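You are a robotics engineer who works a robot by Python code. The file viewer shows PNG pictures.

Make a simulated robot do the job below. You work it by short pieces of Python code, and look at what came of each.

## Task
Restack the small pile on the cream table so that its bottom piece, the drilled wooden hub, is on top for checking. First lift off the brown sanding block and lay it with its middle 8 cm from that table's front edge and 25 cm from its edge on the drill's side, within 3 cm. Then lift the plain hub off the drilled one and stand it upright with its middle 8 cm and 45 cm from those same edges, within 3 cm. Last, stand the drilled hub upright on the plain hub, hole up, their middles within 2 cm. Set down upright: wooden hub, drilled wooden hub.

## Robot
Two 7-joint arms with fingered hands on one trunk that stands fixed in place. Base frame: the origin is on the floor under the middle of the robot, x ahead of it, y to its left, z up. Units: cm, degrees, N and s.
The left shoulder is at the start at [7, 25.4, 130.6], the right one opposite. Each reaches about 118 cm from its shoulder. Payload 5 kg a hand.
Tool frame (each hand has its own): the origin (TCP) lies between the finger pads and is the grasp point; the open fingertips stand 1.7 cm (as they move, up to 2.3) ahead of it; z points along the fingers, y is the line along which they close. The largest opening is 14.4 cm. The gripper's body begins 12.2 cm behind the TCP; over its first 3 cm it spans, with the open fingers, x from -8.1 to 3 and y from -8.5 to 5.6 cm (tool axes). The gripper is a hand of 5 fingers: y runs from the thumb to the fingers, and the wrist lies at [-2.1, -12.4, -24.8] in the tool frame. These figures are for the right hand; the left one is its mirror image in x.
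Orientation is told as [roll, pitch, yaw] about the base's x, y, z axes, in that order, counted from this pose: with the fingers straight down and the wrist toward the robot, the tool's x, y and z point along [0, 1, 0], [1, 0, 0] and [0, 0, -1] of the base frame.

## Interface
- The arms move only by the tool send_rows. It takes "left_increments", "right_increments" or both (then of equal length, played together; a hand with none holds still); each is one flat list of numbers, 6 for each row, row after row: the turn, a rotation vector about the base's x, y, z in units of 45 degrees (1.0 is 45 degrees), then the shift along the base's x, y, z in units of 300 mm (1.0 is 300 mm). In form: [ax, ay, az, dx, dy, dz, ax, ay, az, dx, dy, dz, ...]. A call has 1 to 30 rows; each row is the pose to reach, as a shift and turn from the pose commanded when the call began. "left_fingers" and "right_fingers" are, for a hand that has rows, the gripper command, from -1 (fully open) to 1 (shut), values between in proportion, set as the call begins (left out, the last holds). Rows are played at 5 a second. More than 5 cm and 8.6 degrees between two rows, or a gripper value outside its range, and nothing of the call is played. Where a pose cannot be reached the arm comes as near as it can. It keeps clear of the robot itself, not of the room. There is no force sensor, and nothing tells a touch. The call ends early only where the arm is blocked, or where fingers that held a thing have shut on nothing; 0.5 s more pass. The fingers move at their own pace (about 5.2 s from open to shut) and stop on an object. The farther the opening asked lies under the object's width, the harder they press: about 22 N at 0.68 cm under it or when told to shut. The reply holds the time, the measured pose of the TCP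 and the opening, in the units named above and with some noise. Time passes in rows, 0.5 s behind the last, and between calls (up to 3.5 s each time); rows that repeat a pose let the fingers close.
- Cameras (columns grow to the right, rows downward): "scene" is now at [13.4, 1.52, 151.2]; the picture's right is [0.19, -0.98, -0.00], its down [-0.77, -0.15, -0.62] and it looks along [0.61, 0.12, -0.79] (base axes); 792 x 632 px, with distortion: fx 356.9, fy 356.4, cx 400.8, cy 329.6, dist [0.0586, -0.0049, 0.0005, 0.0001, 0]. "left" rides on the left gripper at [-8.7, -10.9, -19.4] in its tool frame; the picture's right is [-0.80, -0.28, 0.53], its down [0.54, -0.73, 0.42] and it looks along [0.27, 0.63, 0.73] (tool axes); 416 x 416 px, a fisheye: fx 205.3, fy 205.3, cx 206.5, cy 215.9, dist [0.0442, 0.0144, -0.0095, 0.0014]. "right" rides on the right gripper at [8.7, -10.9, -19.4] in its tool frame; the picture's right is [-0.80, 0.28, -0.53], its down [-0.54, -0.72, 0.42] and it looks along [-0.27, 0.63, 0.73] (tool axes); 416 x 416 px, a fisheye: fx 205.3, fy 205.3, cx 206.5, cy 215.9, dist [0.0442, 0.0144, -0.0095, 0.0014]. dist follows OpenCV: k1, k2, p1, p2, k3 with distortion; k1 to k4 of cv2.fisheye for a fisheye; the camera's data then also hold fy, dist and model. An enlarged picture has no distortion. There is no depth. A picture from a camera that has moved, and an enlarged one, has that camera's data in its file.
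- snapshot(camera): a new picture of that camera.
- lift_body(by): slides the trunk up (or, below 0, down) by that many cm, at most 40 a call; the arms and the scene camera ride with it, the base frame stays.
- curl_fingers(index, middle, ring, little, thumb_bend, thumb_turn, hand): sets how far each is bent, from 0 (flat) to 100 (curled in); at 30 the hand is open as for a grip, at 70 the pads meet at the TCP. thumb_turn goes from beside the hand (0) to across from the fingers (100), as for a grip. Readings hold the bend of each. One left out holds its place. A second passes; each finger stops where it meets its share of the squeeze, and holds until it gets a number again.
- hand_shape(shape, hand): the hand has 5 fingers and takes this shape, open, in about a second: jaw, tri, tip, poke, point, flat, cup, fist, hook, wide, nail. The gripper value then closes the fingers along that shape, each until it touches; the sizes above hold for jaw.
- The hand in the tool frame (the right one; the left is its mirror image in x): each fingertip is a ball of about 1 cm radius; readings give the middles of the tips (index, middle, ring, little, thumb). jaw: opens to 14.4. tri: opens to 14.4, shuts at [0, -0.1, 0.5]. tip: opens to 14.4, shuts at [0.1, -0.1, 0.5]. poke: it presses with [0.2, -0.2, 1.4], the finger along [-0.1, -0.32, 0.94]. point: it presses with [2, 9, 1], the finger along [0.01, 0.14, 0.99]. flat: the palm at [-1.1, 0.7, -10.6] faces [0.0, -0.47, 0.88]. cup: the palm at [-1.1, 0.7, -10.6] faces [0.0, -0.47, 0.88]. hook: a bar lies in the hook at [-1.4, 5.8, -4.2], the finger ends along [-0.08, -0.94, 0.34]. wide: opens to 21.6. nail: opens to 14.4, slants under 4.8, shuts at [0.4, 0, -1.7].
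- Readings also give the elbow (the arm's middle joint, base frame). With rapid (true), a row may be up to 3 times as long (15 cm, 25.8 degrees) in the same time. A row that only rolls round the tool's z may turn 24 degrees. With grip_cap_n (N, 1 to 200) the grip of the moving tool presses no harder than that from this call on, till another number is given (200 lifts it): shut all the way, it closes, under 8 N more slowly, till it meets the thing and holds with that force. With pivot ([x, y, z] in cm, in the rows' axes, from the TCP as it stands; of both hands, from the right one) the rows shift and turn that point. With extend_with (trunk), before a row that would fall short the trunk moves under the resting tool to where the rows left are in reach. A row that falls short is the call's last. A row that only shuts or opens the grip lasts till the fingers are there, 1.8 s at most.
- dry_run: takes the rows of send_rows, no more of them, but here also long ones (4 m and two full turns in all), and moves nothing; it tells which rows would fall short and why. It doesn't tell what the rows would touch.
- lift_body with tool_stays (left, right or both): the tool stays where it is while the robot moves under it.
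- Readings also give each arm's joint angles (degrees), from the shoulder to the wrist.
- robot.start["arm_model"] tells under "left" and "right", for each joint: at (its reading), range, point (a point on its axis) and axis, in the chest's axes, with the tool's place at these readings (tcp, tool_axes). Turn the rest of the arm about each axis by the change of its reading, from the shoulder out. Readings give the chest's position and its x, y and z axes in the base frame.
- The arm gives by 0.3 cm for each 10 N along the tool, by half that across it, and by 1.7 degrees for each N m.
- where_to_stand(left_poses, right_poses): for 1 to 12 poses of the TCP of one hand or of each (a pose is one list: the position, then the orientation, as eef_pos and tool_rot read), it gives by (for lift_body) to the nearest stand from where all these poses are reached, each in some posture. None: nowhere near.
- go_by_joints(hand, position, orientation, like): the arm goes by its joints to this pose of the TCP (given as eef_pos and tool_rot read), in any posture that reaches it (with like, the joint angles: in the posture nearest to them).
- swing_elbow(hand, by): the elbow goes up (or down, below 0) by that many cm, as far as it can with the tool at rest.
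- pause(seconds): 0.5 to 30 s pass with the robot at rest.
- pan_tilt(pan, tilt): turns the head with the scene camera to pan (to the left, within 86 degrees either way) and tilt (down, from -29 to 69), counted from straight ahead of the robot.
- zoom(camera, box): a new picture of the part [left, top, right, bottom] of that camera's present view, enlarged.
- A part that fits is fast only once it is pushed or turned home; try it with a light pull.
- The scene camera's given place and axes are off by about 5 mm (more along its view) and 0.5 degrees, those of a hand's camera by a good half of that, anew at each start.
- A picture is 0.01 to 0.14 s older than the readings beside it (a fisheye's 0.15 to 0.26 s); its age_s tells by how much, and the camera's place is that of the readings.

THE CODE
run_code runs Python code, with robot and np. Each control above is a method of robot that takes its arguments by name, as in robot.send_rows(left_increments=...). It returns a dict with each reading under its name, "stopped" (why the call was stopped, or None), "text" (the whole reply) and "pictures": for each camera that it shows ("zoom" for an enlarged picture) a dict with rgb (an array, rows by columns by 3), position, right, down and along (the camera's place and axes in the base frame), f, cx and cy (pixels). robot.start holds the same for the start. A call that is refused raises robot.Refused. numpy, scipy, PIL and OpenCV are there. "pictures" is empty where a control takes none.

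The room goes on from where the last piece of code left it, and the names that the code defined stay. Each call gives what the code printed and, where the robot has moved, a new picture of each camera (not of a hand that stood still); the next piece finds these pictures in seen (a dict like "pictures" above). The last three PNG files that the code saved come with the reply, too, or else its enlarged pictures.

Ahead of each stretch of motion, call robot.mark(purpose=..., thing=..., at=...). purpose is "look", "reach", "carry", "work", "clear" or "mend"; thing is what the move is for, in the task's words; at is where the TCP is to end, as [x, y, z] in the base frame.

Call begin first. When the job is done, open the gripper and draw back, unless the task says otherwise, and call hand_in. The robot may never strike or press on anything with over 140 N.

Request:
begin()

```text
The code runs in /workdir/runs/start0.
time: 0.0
left_eef_pos: [72.02, 35.01, 116.82]
left_tool_rot: [0.0, 0.1, 0.1]
left_grip_width: 14.36
left_shape: jaw
left_bend: [30.0, 30.0, 30.0, 30.0, 30.0, 97.0]
left_fingertips: [[-0.89, 8.17, 0.5], [1.69, 8.22, 0.55], [3.88, 8.3, 0.04], [6.13, 8.04, -2.57], [0.0, -8.29, 0.29]]
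left_joint angles: [55.1, 51.0, -27.9, 114.8, 54.2, -100.6, 37.2]
left_elbow: [34.0, 60.8, 115.5]
right_eef_pos: [64.08, -29.21, 113.53]
right_tool_rot: [0.0, 0.1, 0.0]
right_grip_width: 14.35
right_shape: jaw
right_bend: [30.0, 30.0, 30.0, 30.0, 30.0, 97.0]
right_fingertips: [[0.84, 8.09, 0.54], [-1.59, 8.14, 0.61], [-3.92, 8.3, 0.03], [-6.03, 7.97, -2.64], [0.09, -8.34, 0.29]]
right_joint angles: [59.1, 59.5, -41.1, 129.1, 58.4, -96.1, 53.8]
right_elbow: [30.26, -64.6, 119.54]
trunk travel left (down, up): [-40.3, 53.7]
chest position: [0.47, 0.12, 130.59]
chest axes: [[1.0, 0.0004, -0.0051], [-0.0004, 1.0, -0.0001], [0.0051, 0.0001, 1.0]]
head pan, tilt: [11.2, 51.6]
at 0 s; pictures: scene, right, left
```

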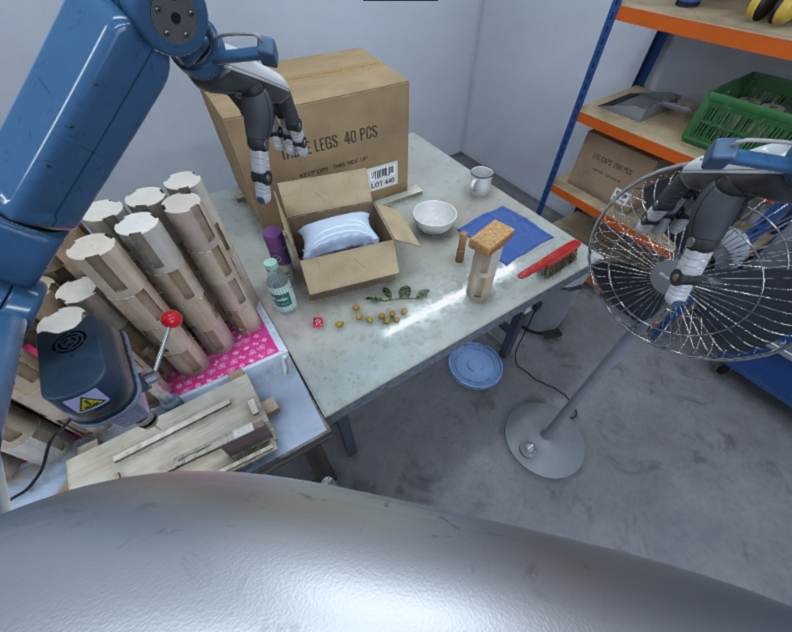

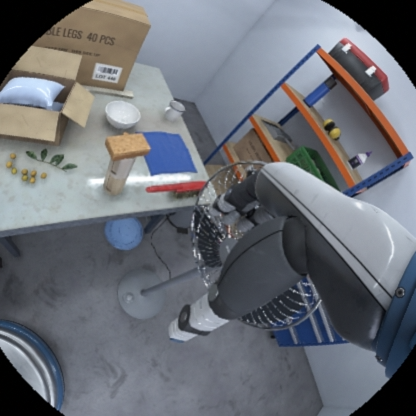

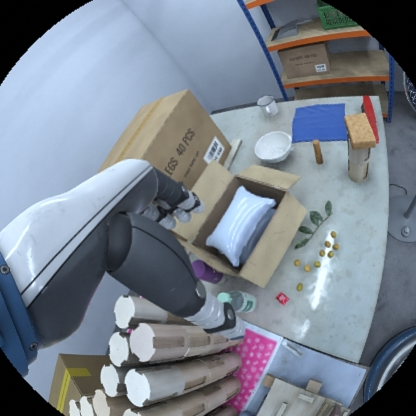

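```python
import pickle
from PIL import Image
print(robot.start.keys())
for k,v in robot.start['pictures'].items():
    print(k,{a:b for a,b in v.items() if a!='rgb'})
print(robot.start['arm_model'])
z1=robot.zoom(camera='scene',box=[440,200,560,320])
print(z1['text'])
z2=robot.zoom(camera='scene',box=[270,250,490,450])
z3=robot.zoom(camera='right',box=[80,115,170,205])
print({a:b for a,b in z1['pictures']['zoom'].items() if a!='rgb'}, z1['pictures']['zoom']['rgb'].shape)
```

```text
dict_keys(['stopped', 'text', 'time', 'left_eef_pos', 'left_tool_rot', 'left_grip_width', 'left_shape', 'left_bend', 'left_fingertips', 'left_joint angles', 'left_elbow', 'right_eef_pos', 'right_tool_rot', 'right_grip_width', 'right_shape', 'right_bend', 'right_fingertips', 'right_joint angles', 'right_elbow', 'trunk travel left (down, up)', 'chest position', 'chest axes', 'head pan, tilt', 'pictures', 'arm_model'])
scene {'position': array([ 13.4 ,   1.52, 151.2 ]), 'right': array([ 1.945e-01, -9.809e-01, -9.000e-04]), 'down': array([-0.7715, -0.1524, -0.6177]), 'along': array([ 0.6058,  0.1209, -0.7864]), 'f': 356.9, 'cx': 400.8, 'cy': 329.6, 'fy': 356.4, 'dist': array([ 0.0586, -0.0049,  0.0005,  0.0001,  0.    ]), 'model': 'radial', 'age_s': 0.026}
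right {'position': array([ 53.13, -20.46, 132.82]), 'right': array([ 0.286 , -0.7959,  0.5335]), 'down': array([-0.7255, -0.5436, -0.422 ]), 'along': array([ 0.626 , -0.2664, -0.733 ]), 'f': 205.3, 'cx': 206.5, 'cy': 215.9, 'fy': 205.3, 'dist': array([ 0.0442,  0.0144, -0.0095,  0.0014]), 'model': 'fisheye', 'age_s': 0.229}
left {'position': array([ 61.28,  26.28, 136.22]), 'right': array([-0.2834, -0.7968, -0.5337]), 'down': array([-0.727 ,  0.5414, -0.4222]), 'along': array([ 0.6254,  0.2684, -0.7327]), 'f': 205.3, 'cx': 206.5, 'cy': 215.9, 'fy': 205.3, 'dist': array([ 0.0442,  0.0144, -0.0095,  0.0014]), 'model': 'fisheye', 'age_s': 0.171}
{'left': {'at': [55.11, 50.97, -27.87, 114.79, 54.16, -100.61, 37.16], 'range': [[-66.0, 170.0], [-23.0, 147.0], [-147.0, 147.0], [2.0, 144.0], [-164.0, 164.0], [-115.0, 115.0], [-172.0, 172.0]], 'point': [[6.33, 17.16, 0.08], [6.33, 25.37, 0.08], [13.61, 36.27, -4.94], [33.4, 60.69, -14.82], [43.29, 54.53, -6.58], [58.26, 37.11, 11.73], [61.61, 37.12, 7.37]], 'axis': [[0.0, -1.0, -0.0001], [0.5678, 0.0, 0.8231], [-0.5184, -0.7768, 0.3575], [0.2998, -0.5566, -0.7748], [-0.5097, 0.593, -0.6233], [-0.4782, -0.7975, -0.3678], [-0.6091, -0.0006, 0.7931]], 'slides': [False, False, False, False, False, False, False], 'tcp': [70.92, 34.99, -12.97], 'tool_axes': [[-0.0012, 1.0, -0.0002], [1.0, 0.0012, 0.0092], [0.0092, -0.0002, -1.0]]}, 'right': {'at': [59.06, 59.48, -41.13, 129.1, 58.42, -96.11, 53.79], 'range': [[-66.0, 170.0], [-23.0, 147.0], [-147.0, 147.0], [2.0, 144.0], [-164.0, 164.0], [-115.0, 115.0], [-172.0, 172.0]], 'point': [[6.33, -17.18, 0.08], [6.33, -25.38, 0.08], [12.46, -37.47, -3.56], [29.84, -64.52, -10.78], [38.5, -55.04, -4.58], [50.27, -31.46, 8.41], [53.62, -31.46, 4.05]], 'axis': [[0.0, -1.0, -0.0001], [-0.5097, 0.0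, -0.8603], [0.4369, -0.8615, -0.2589], [-0.223, -0.3825, 0.8966], [0.4007, 0.8025, 0.4421], [0.6402, -0.5904, 0.4915], [0.6091, 0.0001, -0.7931]], 'slides': [False, False, False, False, False, False, False], 'tcp': [62.93, -29.33, -16.3], 'tool_axes': [[-0.0004, 1.0, -0.0001], [1.0, 0.0004, 0.0091], [0.0091, -0.0001, -1.0]]}}
5.30 times; it has an f, cx and cy of its own
{'position': array([ 13.4 ,   1.52, 151.2 ]), 'right': array([ 1.945e-01, -9.809e-01, -9.000e-04]), 'down': array([-0.7715, -0.1524, -0.6177]), 'along': array([ 0.6058,  0.1209, -0.7864]), 'f': 1891.6, 'cx': -124.1, 'cy': 682.7, 'age_s': 0.026} (632, 792, 3)
at 0 s; pictures: 002_zoom.png, 003_zoom.png, 004_zoom.png
```

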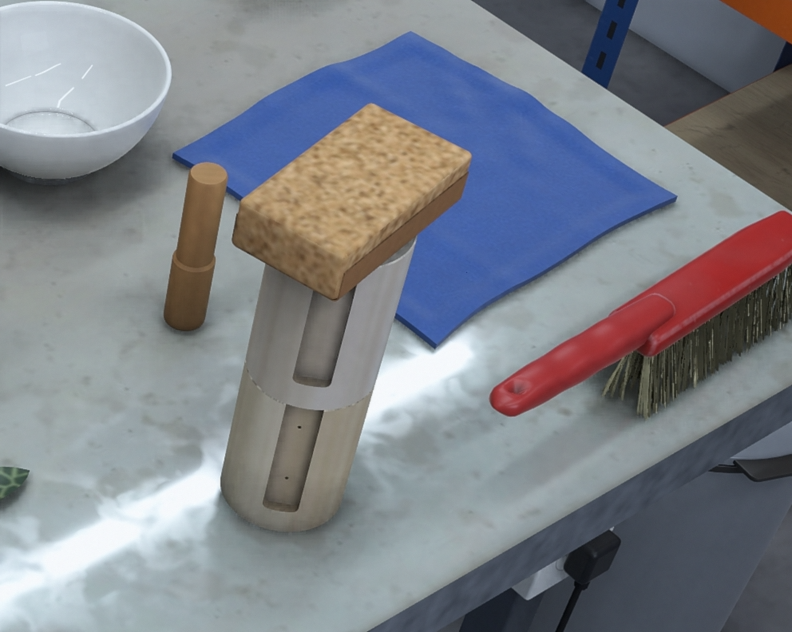

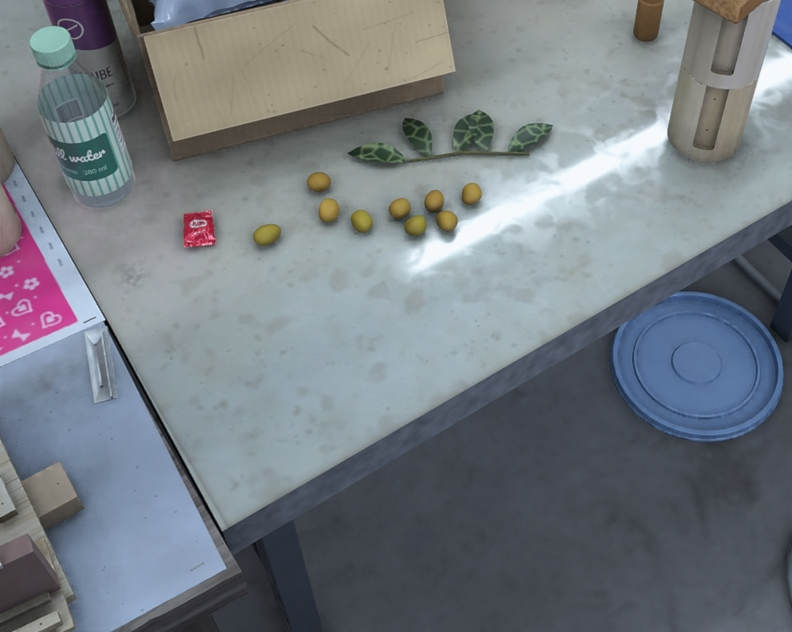

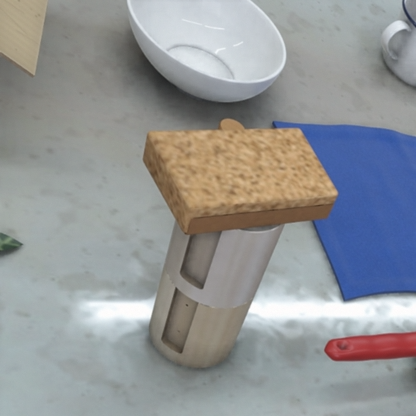

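```python
import cv2
def ray(c,u,v):
    f=c['f']; fy=c.get('fy',f)
    if 'dist' in c and c['dist'] is not None and np.any(np.array(c['dist'])!=0):
        K=np.array([[f,0,c['cx']],[0,fy,c['cy']],[0,0,1.]])
        p=np.array([[[u,v]]],float)
        if c['model']=='fisheye': q=cv2.fisheye.undistortPoints(p,K,np.array(c['dist'],float))[0,0]
        else: q=cv2.undistortPoints(p,K,np.array(c['dist'],float))[0,0]
    else: q=[(u-c['cx'])/f,(v-c['cy'])/fy]
    d=q[0]*np.array(c['right'])+q[1]*np.array(c['down'])+np.array(c['along'])
    return np.array(c['position'],float),d/np.linalg.norm(d)
def proj(c,P):
    P=np.atleast_2d(np.array(P,float))-c['position']
    X=np.stack([P@c['right'],P@c['down'],P@c['along']],1)
    f=c['f']; fy=c.get('fy',f)
    K=np.array([[f,0,c['cx']],[0,fy,c['cy']],[0,0,1.]])
    if 'dist' in c and np.any(np.array(c['dist'])!=0):
        if c['model']=='fisheye': return cv2.fisheye.projectPoints(X[None],np.zeros(3),np.zeros(3),K,np.array(c['dist'],float))[0][0]
        return cv2.projectPoints(X,np.zeros(3),np.zeros(3),K,np.array(c['dist'],float))[0][:,0]
    return X[:,:2]/X[:,2:]*[f,fy]+[c['cx'],c['cy']]
def tri(*obs):
    A=np.zeros((3,3));b=np.zeros(3);R=[]
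    for c,u,v in obs:
        o,d=ray(c,u,v);M=np.eye(3)-np.outer(d,d);A+=M;b+=M@o;R.append((o,M))
    P=np.linalg.solve(A,b)
    return P,[round(float(np.linalg.norm(M@(P-o))),2) for o,M in R]
def onz(c,u,v,z):
    o,d=ray(c,u,v);return o+d*(z-o[2])/d[2]
np.set_printoptions(precision=2,suppress=True)
Z=lambda r:r['pictures']['zoom']
S1,S2,R1=Z(z1),Z(z2),Z(z3)
L1=Z(robot.zoom(camera='left',box=[320,105,400,185]))
L2=Z(robot.zoom(camera='left',box=[255,220,405,370]))
R2=Z(robot.zoom(camera='right',box=[0,130,110,240]))
for c in (R1,L1,L2,R2): print({a:b for a,b in c.items() if a!='rgb'})
def sv(c,name,s=2):
    im=Image.fromarray(c['rgb']); im.resize((im.width*s,im.height*s),Image.BICUBIC).save(name)
sv(L1,'L1.png');sv(L2,'L2.png');sv(R2,'R2.png')
```

```text
{'position': array([ 53.13, -20.46, 132.82]), 'right': array([ 0.29, -0.8 ,  0.53]), 'down': array([-0.73, -0.54, -0.42]), 'along': array([ 0.63, -0.27, -0.73]), 'f': 726.9, 'cx': 546.3, 'cy': 445.1, 'age_s': 0.229}
{'position': array([ 61.28,  26.28, 136.22]), 'right': array([-0.28, -0.8 , -0.53]), 'down': array([-0.73,  0.54, -0.42]), 'along': array([ 0.63,  0.27, -0.73]), 'f': 496.8, 'cx': -303.7, 'cy': 455.3, 'age_s': 0.171}
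{'position': array([ 61.28,  26.28, 136.22]), 'right': array([-0.28, -0.8 , -0.53]), 'down': array([-0.73,  0.54, -0.42]), 'along': array([ 0.63,  0.27, -0.73]), 'f': 195.8, 'cx': -4.2, 'cy': -4.2, 'age_s': 0.171}
{'position': array([ 53.13, -20.46, 132.82]), 'right': array([ 0.29, -0.8 ,  0.53]), 'down': array([-0.73, -0.54, -0.42]), 'along': array([ 0.63, -0.27, -0.73]), 'f': 397.6, 'cx': 616.3, 'cy': 302.6, 'age_s': 0.229}
at 0 s; pictures: L1.png, L2.png, R2.png
```

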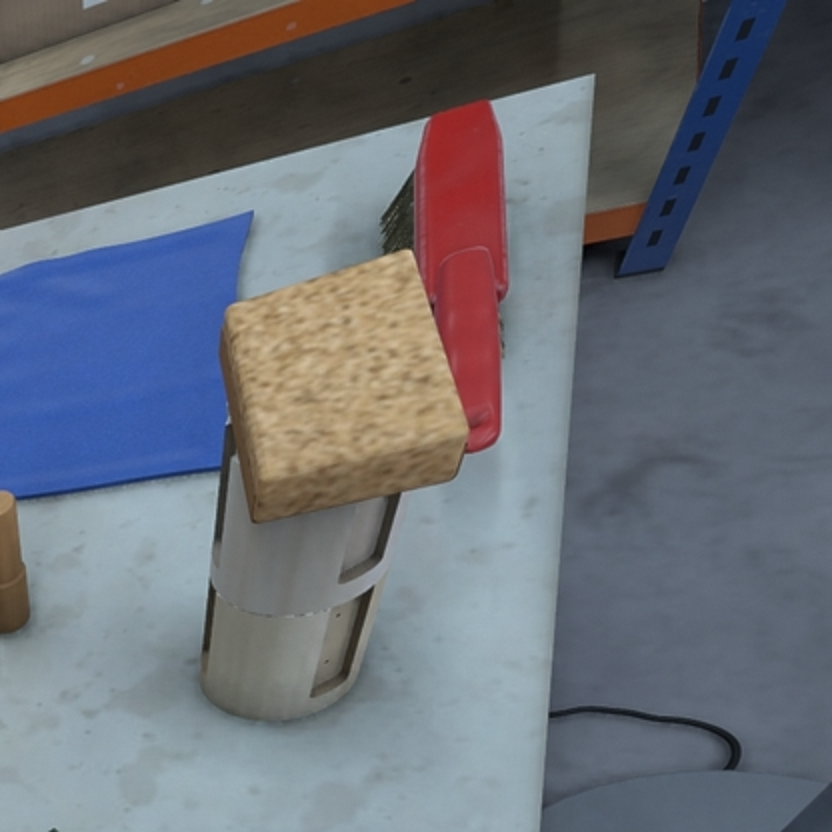

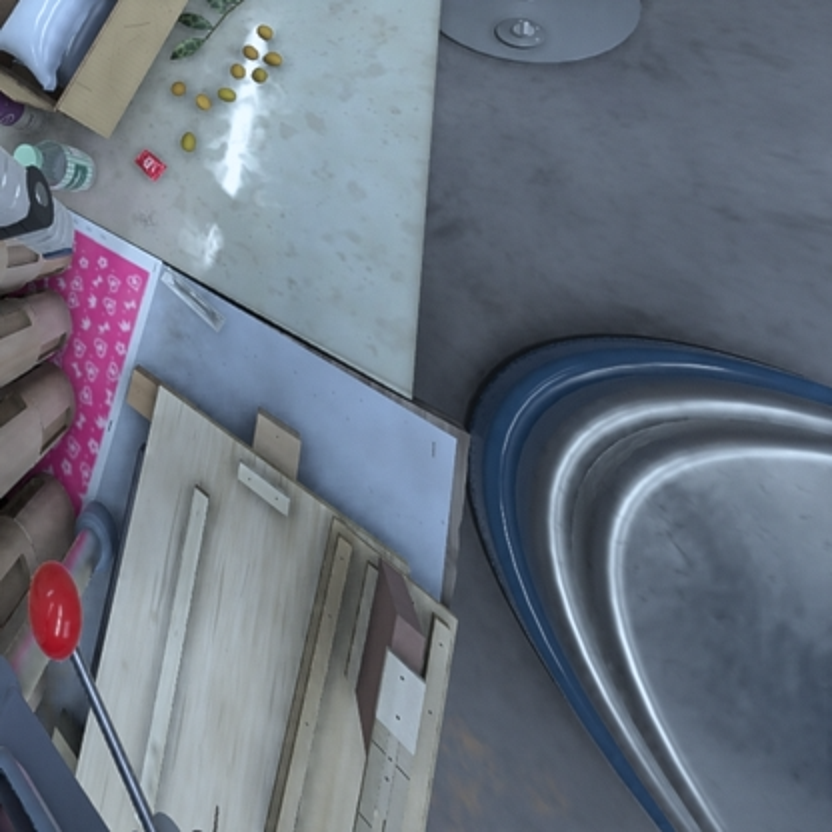

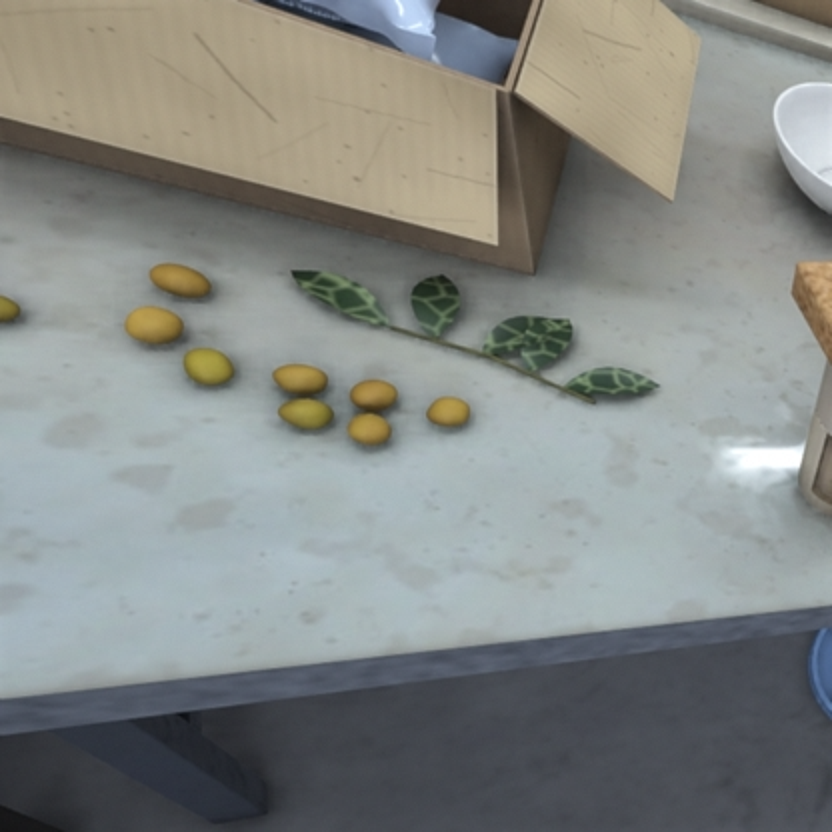

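```python
h=lambda c,u,v:(c,(u-.5)/2,(v-.5)/2)
print('corner',tri((S2,223,532),h(L2,412,398)))
print('stem end',tri((S2,529,154),h(R2,595,402)))
print('leaf tip',tri((S2,348,153),h(R2,291,271),h(L2,171,57)))
print('leaf tip2',tri((S2,552,125),h(R2,660,386)))
print('olive',tri((S2,471,193),h(R2,448,411),h(L2,265,32)))
print('olive',tri((S2,361,220),h(R2,208,366),h(L2,227,94)))
print('sachet',tri((S2,199,229),h(L2,151,165)))
print('cloth c',tri((S1,677,197),h(L1,254,210)))
print('cloth c2',tri((S1,436,345),(R1,344,299)))
print('block top corners')
print(tri((S1,346,263),(R1,189,217),h(L1,468,428)))
print(tri((S1,241,200),(R1,148,131),h(L1,250,484)))
print(tri((S1,371,102),(R1,300,128),h(L1,226,305)))
print(tri((S1,472,153),(R1,339,195),h(L1,412,249)))
print('block bottom', tri((S1,337,299),(R1,186,234),h(L1,456,478)), tri((S1,233,242),(R1,143,160),h(L1,254,523)))
print('holes',tri((S1,299,427),(R1,186,306),h(L1,339,615)),tri((S1,287,478),(R1,179,330),h(L1,326,661)))
S3=Z(robot.zoom(camera='scene',box=[500,190,620,310]))
S4=Z(robot.zoom(camera='scene',box=[445,215,535,310]))
R3=Z(robot.zoom(camera='right',box=[92,130,158,196]))
sv(S3,'S3.png',1);sv(S4,'S4.png',2);sv(R3,'R3.png',2)
```

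```text
corner (array([45.17, 25.66, 71.87]), [0.33, 0.33])
stem end (array([87.16,  9.46, 71.81]), [0.33, 0.33])
leaf tip (array([83.93, 26.18, 72.05]), [0.4, 0.45, 0.43])
leaf tip2 (array([91.41,  7.82, 71.7 ]), [0.42, 0.42])
olive (array([80.57, 13.67, 72.81]), [0.35, 0.39, 0.3])
olive (array([75.59, 22.75, 72.7 ]), [0.38, 0.36, 0.31])
sachet (array([71.71, 36.72, 73.11]), [0.23, 0.23])
cloth c (array([124.29, -30.47,  72.74]), [0.12, 0.12])
cloth c2 (array([106.02, -15.28,  72.51]), [0.47, 0.47])
block top corners
(array([86.79, -6.64, 93.23]), [0.28, 0.73, 0.58])
(array([90.46, -1.27, 93.25]), [0.22, 0.44, 0.23])
(array([99.43, -7.27, 93.49]), [0.28, 0.48, 0.29])
(array([ 96.02, -12.37,  93.5 ]), [0.34, 0.51, 0.25])
block bottom (array([86.8 , -6.6 , 91.06]), [0.25, 0.41, 0.25]) (array([90.16, -1.37, 90.95]), [0.28, 0.45, 0.26])
holes (array([90.06, -6.69, 79.42]), [0.33, 0.55, 0.35]) (array([90.15, -6.68, 75.52]), [0.27, 0.44, 0.32])
at 0 s; pictures: S3.png, S4.png, R3.png
```

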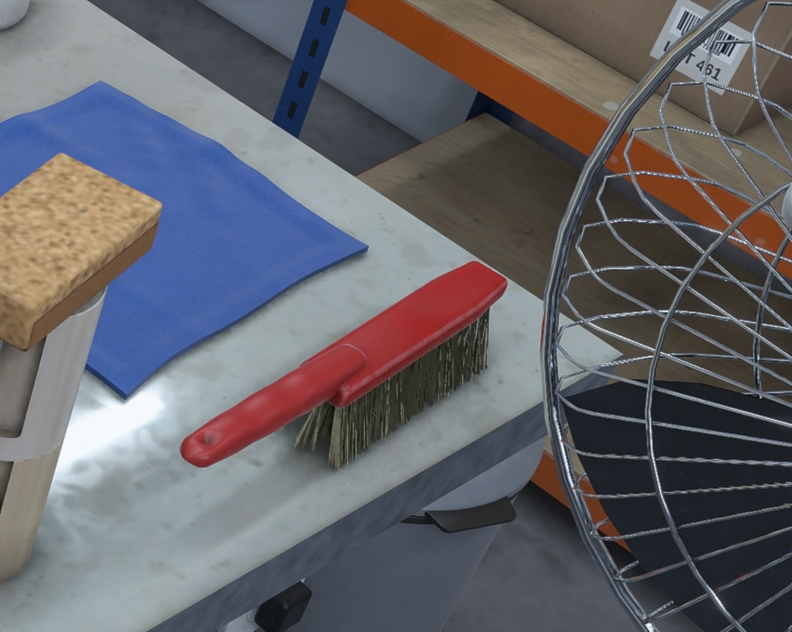

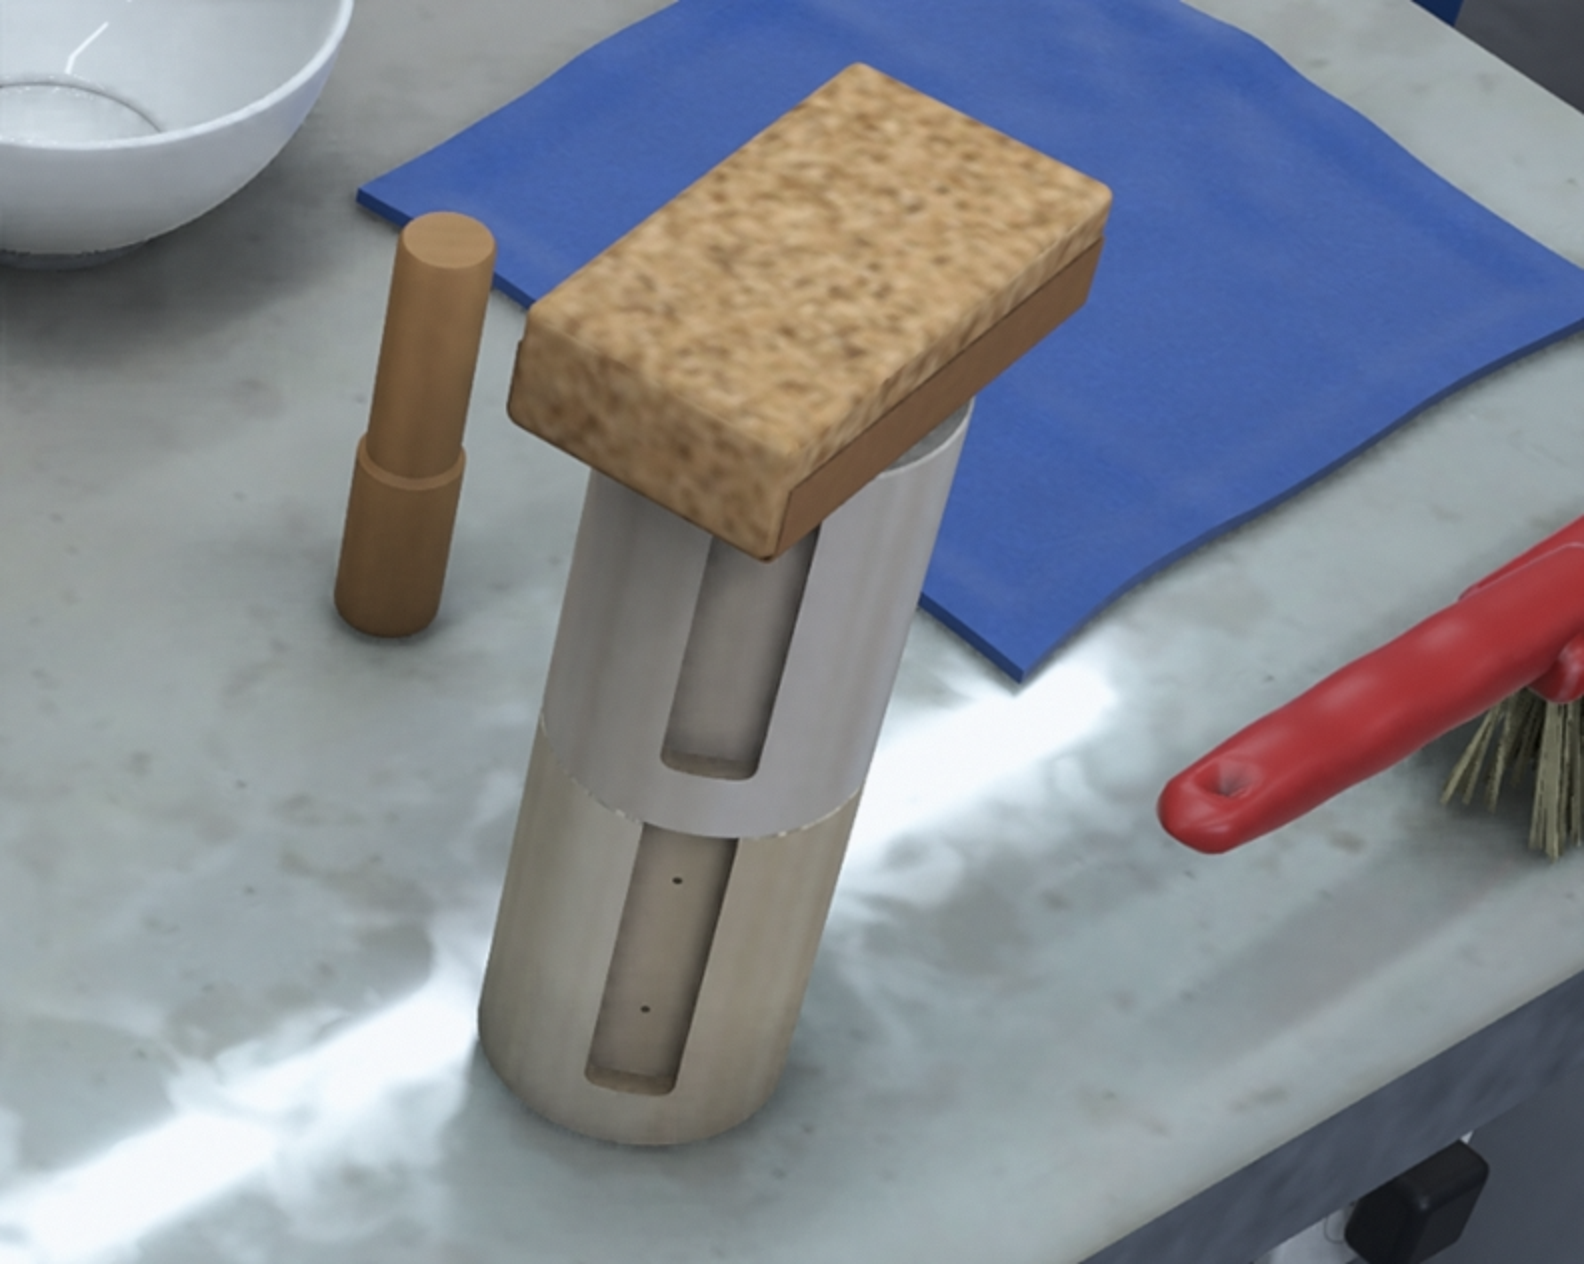

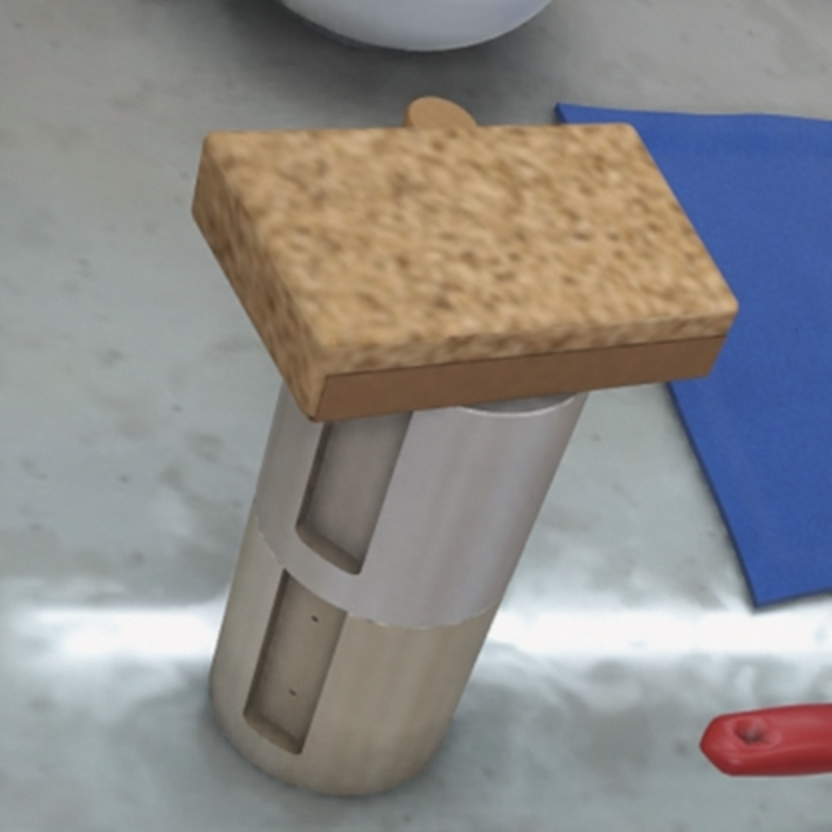

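```python
from scipy.optimize import least_squares
from scipy.spatial.transform import Rotation as Rot
def who(c):
    p=c['position']; return 's' if p[0]<20 else ('r' if p[1]<0 else 'l')
pts={
'corner':[(S2,223,532),h(L2,412,398)],
'corner2':[(S3,624,355),h(L1,595,74)],
'stem':[(S2,529,154),h(R2,595,402)],
'leaf':[(S2,348,153),h(R2,291,271),h(L2,171,57)],
'leaf2':[(S2,552,125),h(R2,660,386)],
'ol1':[(S2,471,193),h(R2,448,411),h(L2,265,32)],
'ol2':[(S2,361,220),h(R2,208,366),h(L2,227,94)],
'ol3':[(S2,447,220),h(R2,369,429),h(L2,274,59)],
'ol4':[(S2,415,225),h(R2,306,413),h(L2,260,75)],
'sach':[(S2,199,229),h(L2,151,165)],
'cl':[(S1,677,197),h(L1,254,210)],
'cl2':[h(S4,1021,680),h(R3,757,608)],
'cl3':[h(S4,359,190),h(R3,557,103)],
'h1':[h(S4,677.5,880.5),h(R3,315,619),h(L1,339,615)],
'h2':[h(S4,645,1009),h(R3,293,692),h(L1,326,661)],
'paper':[h(S4,791,492),h(R3,326,376)],
'paper2':[h(S4,1102,238),h(R3,725,337)],
'b1':[h(S4,790,455),h(R3,322,345),h(L1,468,428)],
'b2':[h(S4,530,308),h(R3,207,133),h(L1,250,484)],
'b3':[h(S4,860,62),h(R3,632,124),h(L1,226,305)],
'b4':[h(S4,1112,190),h(R3,738,303),h(L1,412,249)],
'bb1':[h(S4,768,561),h(R3,313,421),h(L1,456,478)],
'bb2':[h(S4,510,415),h(R3,193,212),h(L1,254,523)],
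'peg':[h(S4,448,239),h(R3,441,119)],
'brush':[h(S4,1228,783),h(R3,751,735)],
}
def corr(c,x):
    c=dict(c);Rm=Rot.from_rotvec(np.radians(x[3:]))
    c['position']=c['position']+x[:3]
    for k in('right','down','along'):c[k]=Rm.apply(c[k])
    return c
names=list(pts);ix={'s':0,'r':1,'l':2}
def res(x):
    X=x[:18].reshape(3,6);P=x[18:].reshape(-1,3);r=[]
    for n,p in zip(names,P):
        for c,u,v in pts[n]:
            o,d=ray(corr(c,X[ix[who(c)]]),u,v)
            s=.2 if n[0]=='b' else .07
            r+=list(np.cross(p-o,d)/s)
    r+=list(X[0]/[.4,.4,.4,.35,.35,.35])+list(X[1]/.25)+list(X[2]/.25)
    r.append((P[0,2]-P[1,2])/.1)
    return np.array(r)
x0=np.r_[np.zeros(18),np.concatenate([tri(*pts[n])[0] for n in names])]
sol=least_squares(res,x0,loss='soft_l1');X=sol.x[:18].reshape(3,6);P=dict(zip(names,sol.x[18:].reshape(-1,3)))
print(X,sol.cost)
for n in names:print(n,P[n])
C=lambda c:corr(c,X[ix[who(c)]])
zt=(P['corner'][2]+P['corner2'][2])/2
for c,u,v in [(S2,223,532),(S2,791,200),(S1,367,631),(S1,791,386),h(R2,0,699),h(R2,831,604),h(L1,541,831),h(L2,441,0),(S2,107,325),(S2,0,127),h(L2,165,262)]:
    print(onz(C(c),u,v,zt))
```

```text
[[ 0.27 -0.06 -0.09 -0.16  0.15 -0.09]
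 [ 0.   -0.08  0.09  0.02 -0.37  0.16]
 [-0.1   0.11 -0.06  0.04  0.06 -0.2 ]] 8.43365790458996
corner [45.12 25.59 71.7 ]
corner2 [117.19 -46.26  71.69]
stem [87.21  9.24 72.  ]
leaf [83.86 26.04 72.16]
leaf2 [91.45  7.61 71.89]
ol1 [80.6  13.58 72.8 ]
ol2 [75.62 22.66 72.7 ]
ol3 [76.91 15.06 72.92]
ol4 [75.93 17.75 72.77]
sach [71.75 36.63 72.74]
cl [124.33 -30.9   72.31]
cl2 [106.68 -15.52  71.94]
cl3 [122.51   2.26  72.29]
h1 [90.09 -6.79 79.45]
h2 [90.14 -6.78 75.5 ]
paper [86.68 -6.74 92.79]
paper2 [ 95.66 -12.44  92.69]
b1 [86.73 -6.53 93.65]
b2 [90.41 -1.37 93.29]
b3 [99.3  -7.37 93.57]
b4 [ 95.82 -12.35  93.72]
bb1 [86.76 -6.67 91.04]
bb2 [90.12 -1.46 90.99]
peg [106.17  -0.01  83.13]
brush [ 95.5  -18.37  79.39]
[45.12 25.61 71.7 ]
[ 86.42 -15.38  71.7 ]
[ 83.21 -12.22  71.7 ]
[107.73 -36.8   71.7 ]
[57.13 13.89 71.7 ]
[ 83.1  -12.02  71.7 ]
[78.46 -7.71 71.7 ]
[74.62 -3.81 71.7 ]
[61.04 41.2  71.7 ]
[80.98 60.27 71.7 ]
[61.12 41.27 71.7 ]
at 0 s; pictures: none, as the robot has not moved
```

```python
sil=[h(S4,590,470),h(S4,543,715),h(S4,480,1010),h(S4,972,410),h(S4,863,790),h(S4,782,1075),h(R3,281,385),h(R3,211,680),h(R3,587,395),h(R3,497,608),h(R3,445,745),h(L1,202,670),h(L1,212,570),h(L1,388,572),h(L1,360,675),h(L1,406,497)]
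bot=[h(S4,520,1097),h(S4,580,1133),h(S4,650,1145),h(S4,720,1133),h(S4,765,1103),h(R3,250,755),h(R3,300,786),h(R3,350,795),h(R3,410,778),h(L1,230,712),h(L1,275,721),h(L1,320,710)]
mid=[h(S4,572,779),h(S4,620,812),h(S4,690,835),h(S4,782,834),h(S4,835,812),h(R3,275,556),h(R3,350,612),h(R3,420,627),h(R3,470,619),h(L1,240,608),h(L1,285,616),h(L1,330,610)]
top=[h(S4,900,470),h(S4,940,450),h(S4,965,421),h(R3,470,410),h(R3,520,414),h(R3,565,404)]
def rc(x):
    cx,cy,r,z0,z1,z2=x;o_=[]
    for c,u,v in sil:
        o,d=ray(C(c),u,v);d2=d[:2]/np.linalg.norm(d[:2]);w=np.array([cx,cy])-o[:2]
        o_.append(abs(w[0]*d2[1]-w[1]*d2[0])-r)
    for L,z in((bot,z0),(mid,z1),(top,z2)):
        for c,u,v in L:
            p=onz(C(c),u,v,z);o_.append(np.hypot(p[0]-cx,p[1]-cy)-r)
    return np.array(o_)
s=least_squares(rc,[92,-7.5,3.5,72,81.5,91]);print(s.x,np.abs(s.fun).max(),s.fun.std())
cor=P['corner'][:2];e=(P['corner2']-P['corner'])[:2];e/=np.linalg.norm(e);n=np.array([-e[1],e[0]])
T=lambda p:np.array([(np.array(p)[:2]-cor)@e,(np.array(p)[:2]-cor)@n])
print(e,n,'block target',cor+25*e+8*n,'hub target',cor+45*e+8*n,'pile',T(s.x))
bc=np.mean([P[k] for k in('b1','b2','b3','b4')],0);print(bc,T(bc))
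d=P['paper2']-P['paper'];print(np.degrees(np.arctan2(d[1],d[0])),np.linalg.norm(d))
for k in ('ol1','ol2','ol3','ol4','stem','leaf2','peg','brush'):print(k,T(P[k]))
F1=Z(robot.zoom(camera='scene',box=[560,130,792,390]))
F2=Z(robot.zoom(camera='right',box=[170,140,370,340]))
F3=Z(robot.zoom(camera='scene',box=[250,130,470,330]))
sv(F1,'F1.png',1);sv(F2,'F2.png',2);sv(F3,'F3.png',1)
```

```text
[92.97 -6.94  3.48 71.9  81.31 90.82] 0.1584616003530881 0.04783932537137859
[ 0.71 -0.71] [0.71 0.71] block target [68.48 13.61] hub target [82.64 -0.51] pile [56.85 10.74]
[93.06 -6.9  93.56] [56.89 10.83]
-32.392052805681374 10.635613531077363
ol1 [33.6  16.54]
ol2 [23.67 19.45]
ol3 [29.95 14.98]
ol4 [27.36 16.19]
stem [41.35 18.13]
leaf2 [45.5  19.98]
peg [61.31 24.97]
brush [66.71  4.44]
at 0 s; pictures: F1.png, F2.png, F3.png
```

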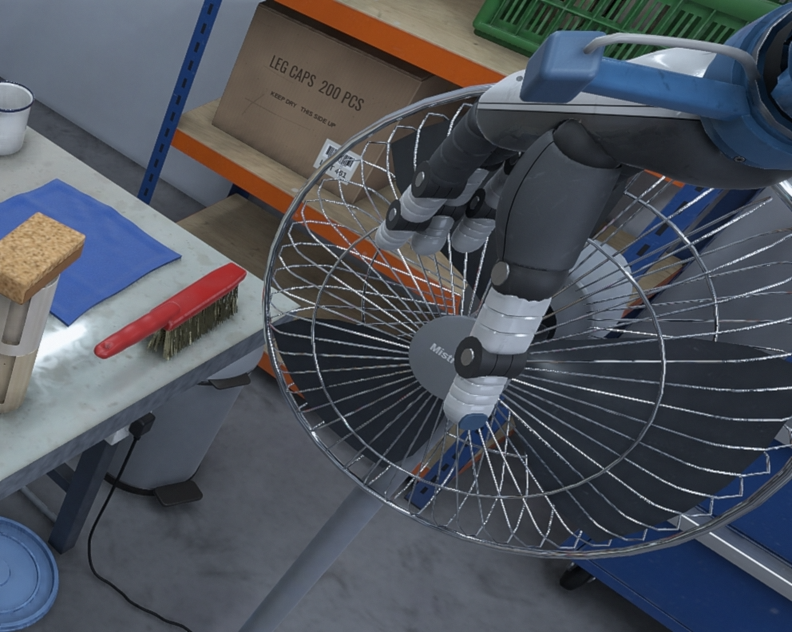

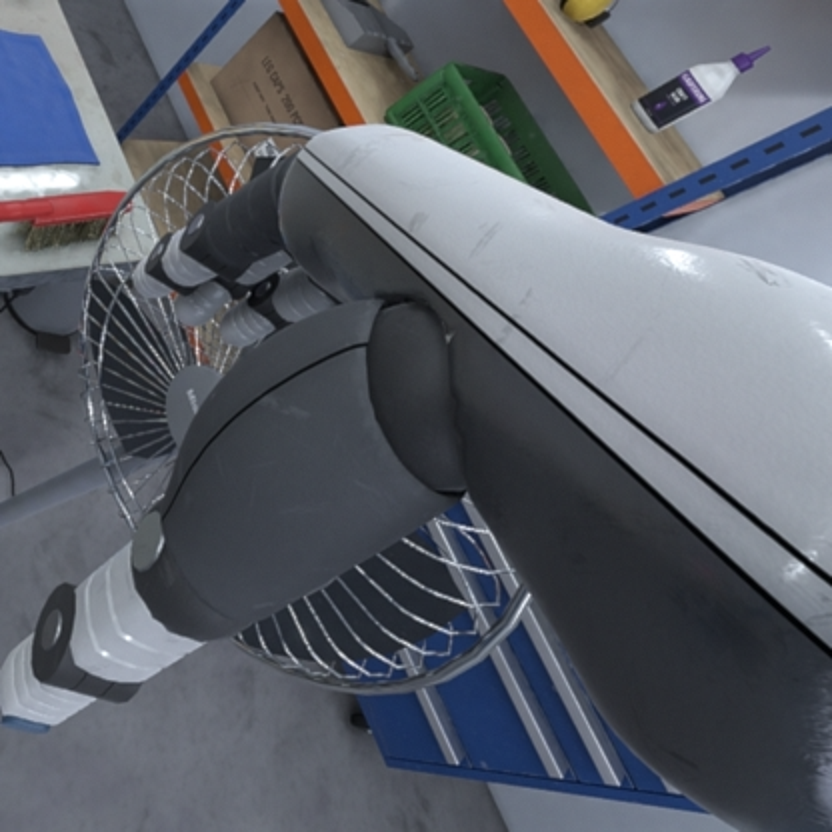

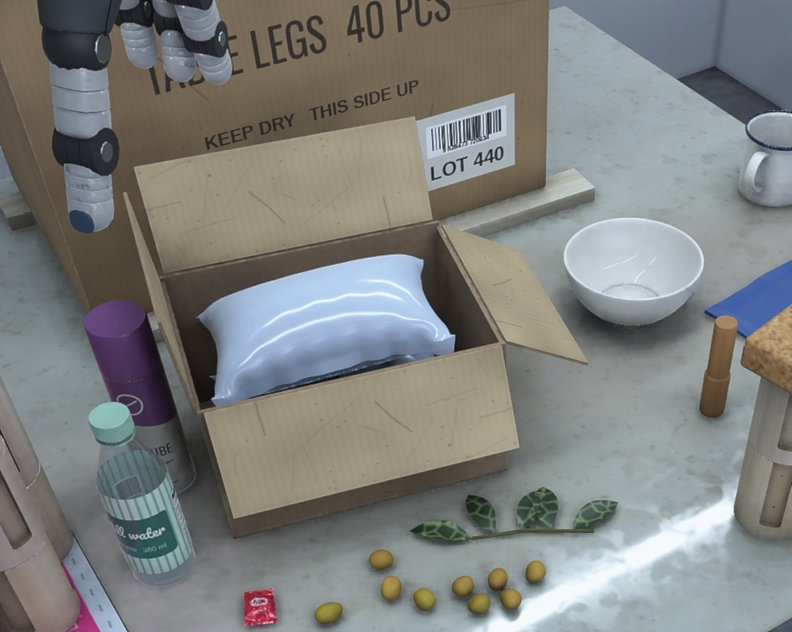

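```python
print('fan logo',tri((C(F1),433,349),h(C(F2),192,393)))
rim=[(F1,490,87),(F1,400,110),(F1,320,172),(F1,280,235),(F1,267,310),(F1,285,390),(F1,340,465),(F1,430,522),(F1,550,554),(F1,650,545),(F1,730,514),(F1,790,468),h(F2,310,132),h(F2,240,130),h(F2,170,160),h(F2,115,220),h(F2,85,310),h(F2,90,430),h(F2,125,520),h(F2,240,650),h(F2,300,680),h(F2,380,690),h(F2,460,665),h(F2,525,595)]
def rf(x):
    c0=x[:3];nn=Rot.from_euler('yz',[x[3],x[4]],degrees=True).apply([1,0,0]);o_=[]
    for c,u,v in rim:
        o,d=ray(C(c),u,v);p=o+d*((c0-o)@nn)/(d@nn);o_.append(np.linalg.norm(p-c0)-x[5])
    return np.array(o_)
for yz in (100,135,170):
    s2=least_squares(rf,[75,-50,90,0,yz,22]);print(s2.x,s2.fun.std())
fan=s2.x
R0=np.array([[0,1,0],[1,0,0],[0,0,-1.]]).T
def RT(rpy): return Rot.from_euler('xyz',rpy,degrees=True).as_matrix()@R0
for pose in ([93,-7,92,0,0,57.6],[93,-7,87,0,0,30],[93,-7,78,0,0,30],[93,-7,78,0,0,0],[68.5,13.6,73.5,0,0,45],[82.6,-.5,78,0,0,30]):
    print(pose,robot.where_to_stand(right_poses=[pose])['text'])
for pose in ([93,-7,92,0,0,-32.4],[93,-7,92,0,0,-122.4],[93,-7,92,0,0,57.6],[93,-7,78,0,0,-30]):
    print(pose,robot.where_to_stand(left_poses=[pose])['text'])
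```

```text
fan logo (array([ 79.02, -40.69,  98.27]), [0.06, 0.06])
[ 79.63 -44.42  99.68  -1.18 134.22  20.32] 0.11629235998322075
[ 79.63 -44.42  99.68  -1.18 134.22  20.32] 0.11629235998303777
[ 79.63 -44.42  99.68  -1.18 134.22  20.32] 0.11629235998296587
[93, -7, 92, 0, 0, 57.6] by: -10.0
[93, -7, 87, 0, 0, 30] by: -10.0
[93, -7, 78, 0, 0, 30] by: -20.0
[93, -7, 78, 0, 0, 0] by: -20.0
[68.5, 13.6, 73.5, 0, 0, 45] by: 0.0
[82.6, -0.5, 78, 0, 0, 30] by: -10.0
[93, -7, 92, 0, 0, -32.4] by: -10.0
[93, -7, 92, 0, 0, -122.4] by: None
[93, -7, 92, 0, 0, 57.6] by: None
[93, -7, 78, 0, 0, -30] by: -20.0
at 0 s; pictures: scene
```

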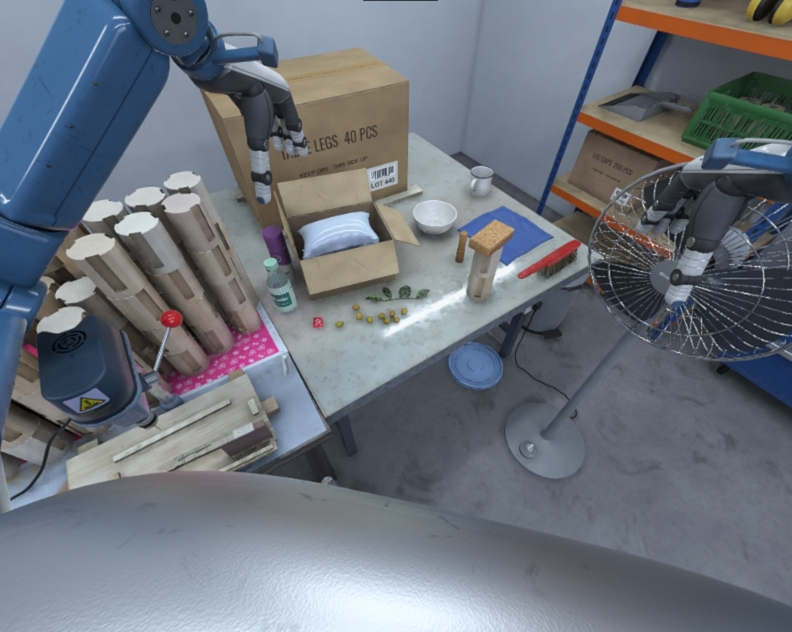

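```python
from scipy.interpolate import PchipInterpolator
cmd=np.array([64.08,-29.21,113.53,0,0,0.])
def RR(p): return Rot.from_euler('xyz',p[3:],degrees=True)
def rows_of(poses):
    out=[]
    for p in poses:
        p=np.array(p,float)
        out+=list((RR(p)*RR(cmd).inv()).as_rotvec(degrees=True)/45)+list((p[:3]-cmd[:3])/30)
    return [float(v) for v in out]
for poses in ([[93,-7,101,0,0,57.6],[93,-7,93.5,0,0,57.6],[93,-7,100,0,0,57.6],[68.5,13.6,85,0,0,45],[68.5,13.6,74.5,0,0,45]],
              [[93,-7,101,0,0,57.6],[93,-7,88,0,0,57.6],[93,-7,78.5,0,0,57.6]],
              [[93,-7,101,0,0,21],[93,-7,88,0,0,21],[93,-7,78.5,0,0,21]],
              [[93,-7,101,0,0,-3],[93,-7,88,0,0,-3],[93,-7,78.5,0,0,-3]],
              [[82.6,-.5,95,0,0,57],[82.6,-.5,78.5,0,0,57],[82.6,-.5,78.5,0,0,75],[82.6,-.5,78.5,0,0,90]]):
    print(robot.dry_run(right_increments=rows_of(poses))['text'])
print('drill ball',tri((C(robot.start['pictures']['scene']),172,319),h(C(L2),55,609)))
```

```text
every row is in reach
right fingertips at the last pose, as now bent (base frame): [[73.5, 19.9, 74.1], [75.3, 18.2, 74.0], [77.0, 16.6, 74.6], [78.4, 14.8, 77.2], [62.5, 7.6, 74.3]]
every row is in reach
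right fingertips at the last pose, as now bent (base frame): [[96.5, 0.2, 78.1], [98.6, -1.0, 78.0], [100.6, -2.2, 78.6], [102.3, -3.6, 81.2], [88.4, -14.1, 78.3]]
every row is in reach
right fingertips at the last pose, as now bent (base frame): [[100.1, -3.4, 78.1], [101.1, -5.7, 78.0], [102.0, -7.8, 78.6], [102.5, -9.9, 81.2], [85.1, -10.1, 78.3]]
every row is in reach
right fingertips at the last pose, as now bent (base frame): [[101.0, -6.6, 78.1], [101.0, -9.1, 78.0], [101.0, -11.4, 78.6], [100.6, -13.6, 81.2], [84.6, -6.7, 78.3]]
every row is in reach
right fingertips at the last pose, as now bent (base frame): [[81.6, 7.5, 78.1], [84.1, 7.6, 78.0], [86.4, 7.7, 78.6], [88.6, 7.4, 81.2], [82.5, -8.9, 78.3]]
drill ball (array([47.38, 50.75, 99.74]), [0.11, 0.11])
at 0 s; pictures: scene
```

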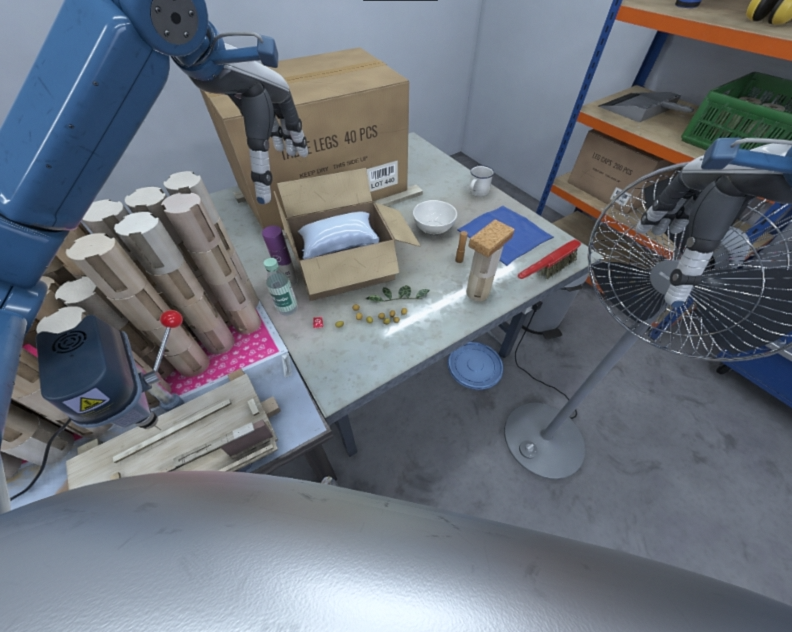

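```python
def plan(wps,v=3.8,w=7.0,nmin=3):
    W=np.array([cmd]+[np.array(p,float) for p in wps])
    seg=[max(np.linalg.norm(b[:3]-a[:3])/v,np.degrees((RR(b)*RR(a).inv()).magnitude())/w,1e-3) for a,b in zip(W[:-1],W[1:])]
    t=np.r_[0,np.cumsum(seg)];f=PchipInterpolator(t,W)
    N=max(nmin,int(np.ceil(t[-1])))
    while True:
        k=np.arange(N);sp=np.minimum(1,np.minimum((k+.7)/2.5,(N-k-.5)/3.5));u=np.cumsum(sp)/sp.sum()*t[-1]
        Q=f(u);A=np.vstack([cmd,Q])
        dv=np.linalg.norm(np.diff(A[:,:3],axis=0),axis=1).max();dw=max(np.degrees((RR(b)*RR(a).inv()).magnitude()) for a,b in zip(A[:-1],A[1:]))
        if dv<=v*1.15 and dw<=min(8.3,w*1.15):return Q
        N+=1
def show(r):
    for k in('time','stopped','right_eef_pos','right_tool_rot','right_grip_width','right_bend','right_fingertips','right_joint angles','right_elbow','chest position'):print(k,r.get(k))
def send(Q,g=None,**kw):
    global cmd,last
    assert len(Q)<=30,len(Q)
    if g is not None:kw['right_fingers']=float(g)
    last=robot.send_rows(right_increments=rows_of(Q),**kw);cmd=np.array(Q[-1],float);show(last)
    if last['stopped']:print(last['text']);raise RuntimeError('stopped')
    return last
def go(wps,g=None,v=3.8,w=7.0,nmin=3,**kw): return send(plan(wps,v,w,nmin),g,**kw)
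G=lambda wd:1-2*wd/14.4
robot.mark(purpose='reach',thing='brown sanding block',at=[92.9,-6.8,93.6])
r=robot.hand_shape(shape='tri',hand='right');show(r)
r=go([[76,-14,109.5,0,0,30],[92.9,-6.8,99,0,0,57.6]],g=G(10))
```

```text
time 0.9
stopped None
right_eef_pos [64.08, -29.26, 113.55]
right_tool_rot [0.0, 0.1, 0.0]
right_grip_width 14.22
right_bend [31.0, 30.0, 94.0, 93.0, 31.0, 97.0]
right_fingertips [[1.17, 8.06, 0.49], [-1.31, 8.15, 0.59], [-3.62, -1.0, -7.59], [-5.14, -1.3, -7.92], [0.09, -8.34, 0.29]]
right_joint angles [59.1, 59.4, -41.2, 129.0, 58.4, -96.2, 53.8]
right_elbow [30.26, -64.6, 119.54]
chest position [0.46, 0.12, 130.59]
time 4.7
stopped None
right_eef_pos [92.8, -6.92, 99.17]
right_tool_rot [0.3, 0.1, 57.5]
right_grip_width 10.25
right_bend [42.0, 42.0, 95.0, 96.0, 41.0, 99.0]
right_fingertips [[1.18, 5.96, 0.67], [-1.23, 5.9, 0.59], [-3.55, -0.99, -7.88], [-5.13, -1.19, -8.83], [-0.02, -6.07, 0.54]]
right_joint angles [68.0, 19.4, -52.4, 62.3, 73.0, -70.8, -26.7]
right_elbow [49.47, -38.22, 115.85]
chest position [0.8, 0.13, 130.5]
at 5 s; pictures: scene, right
```

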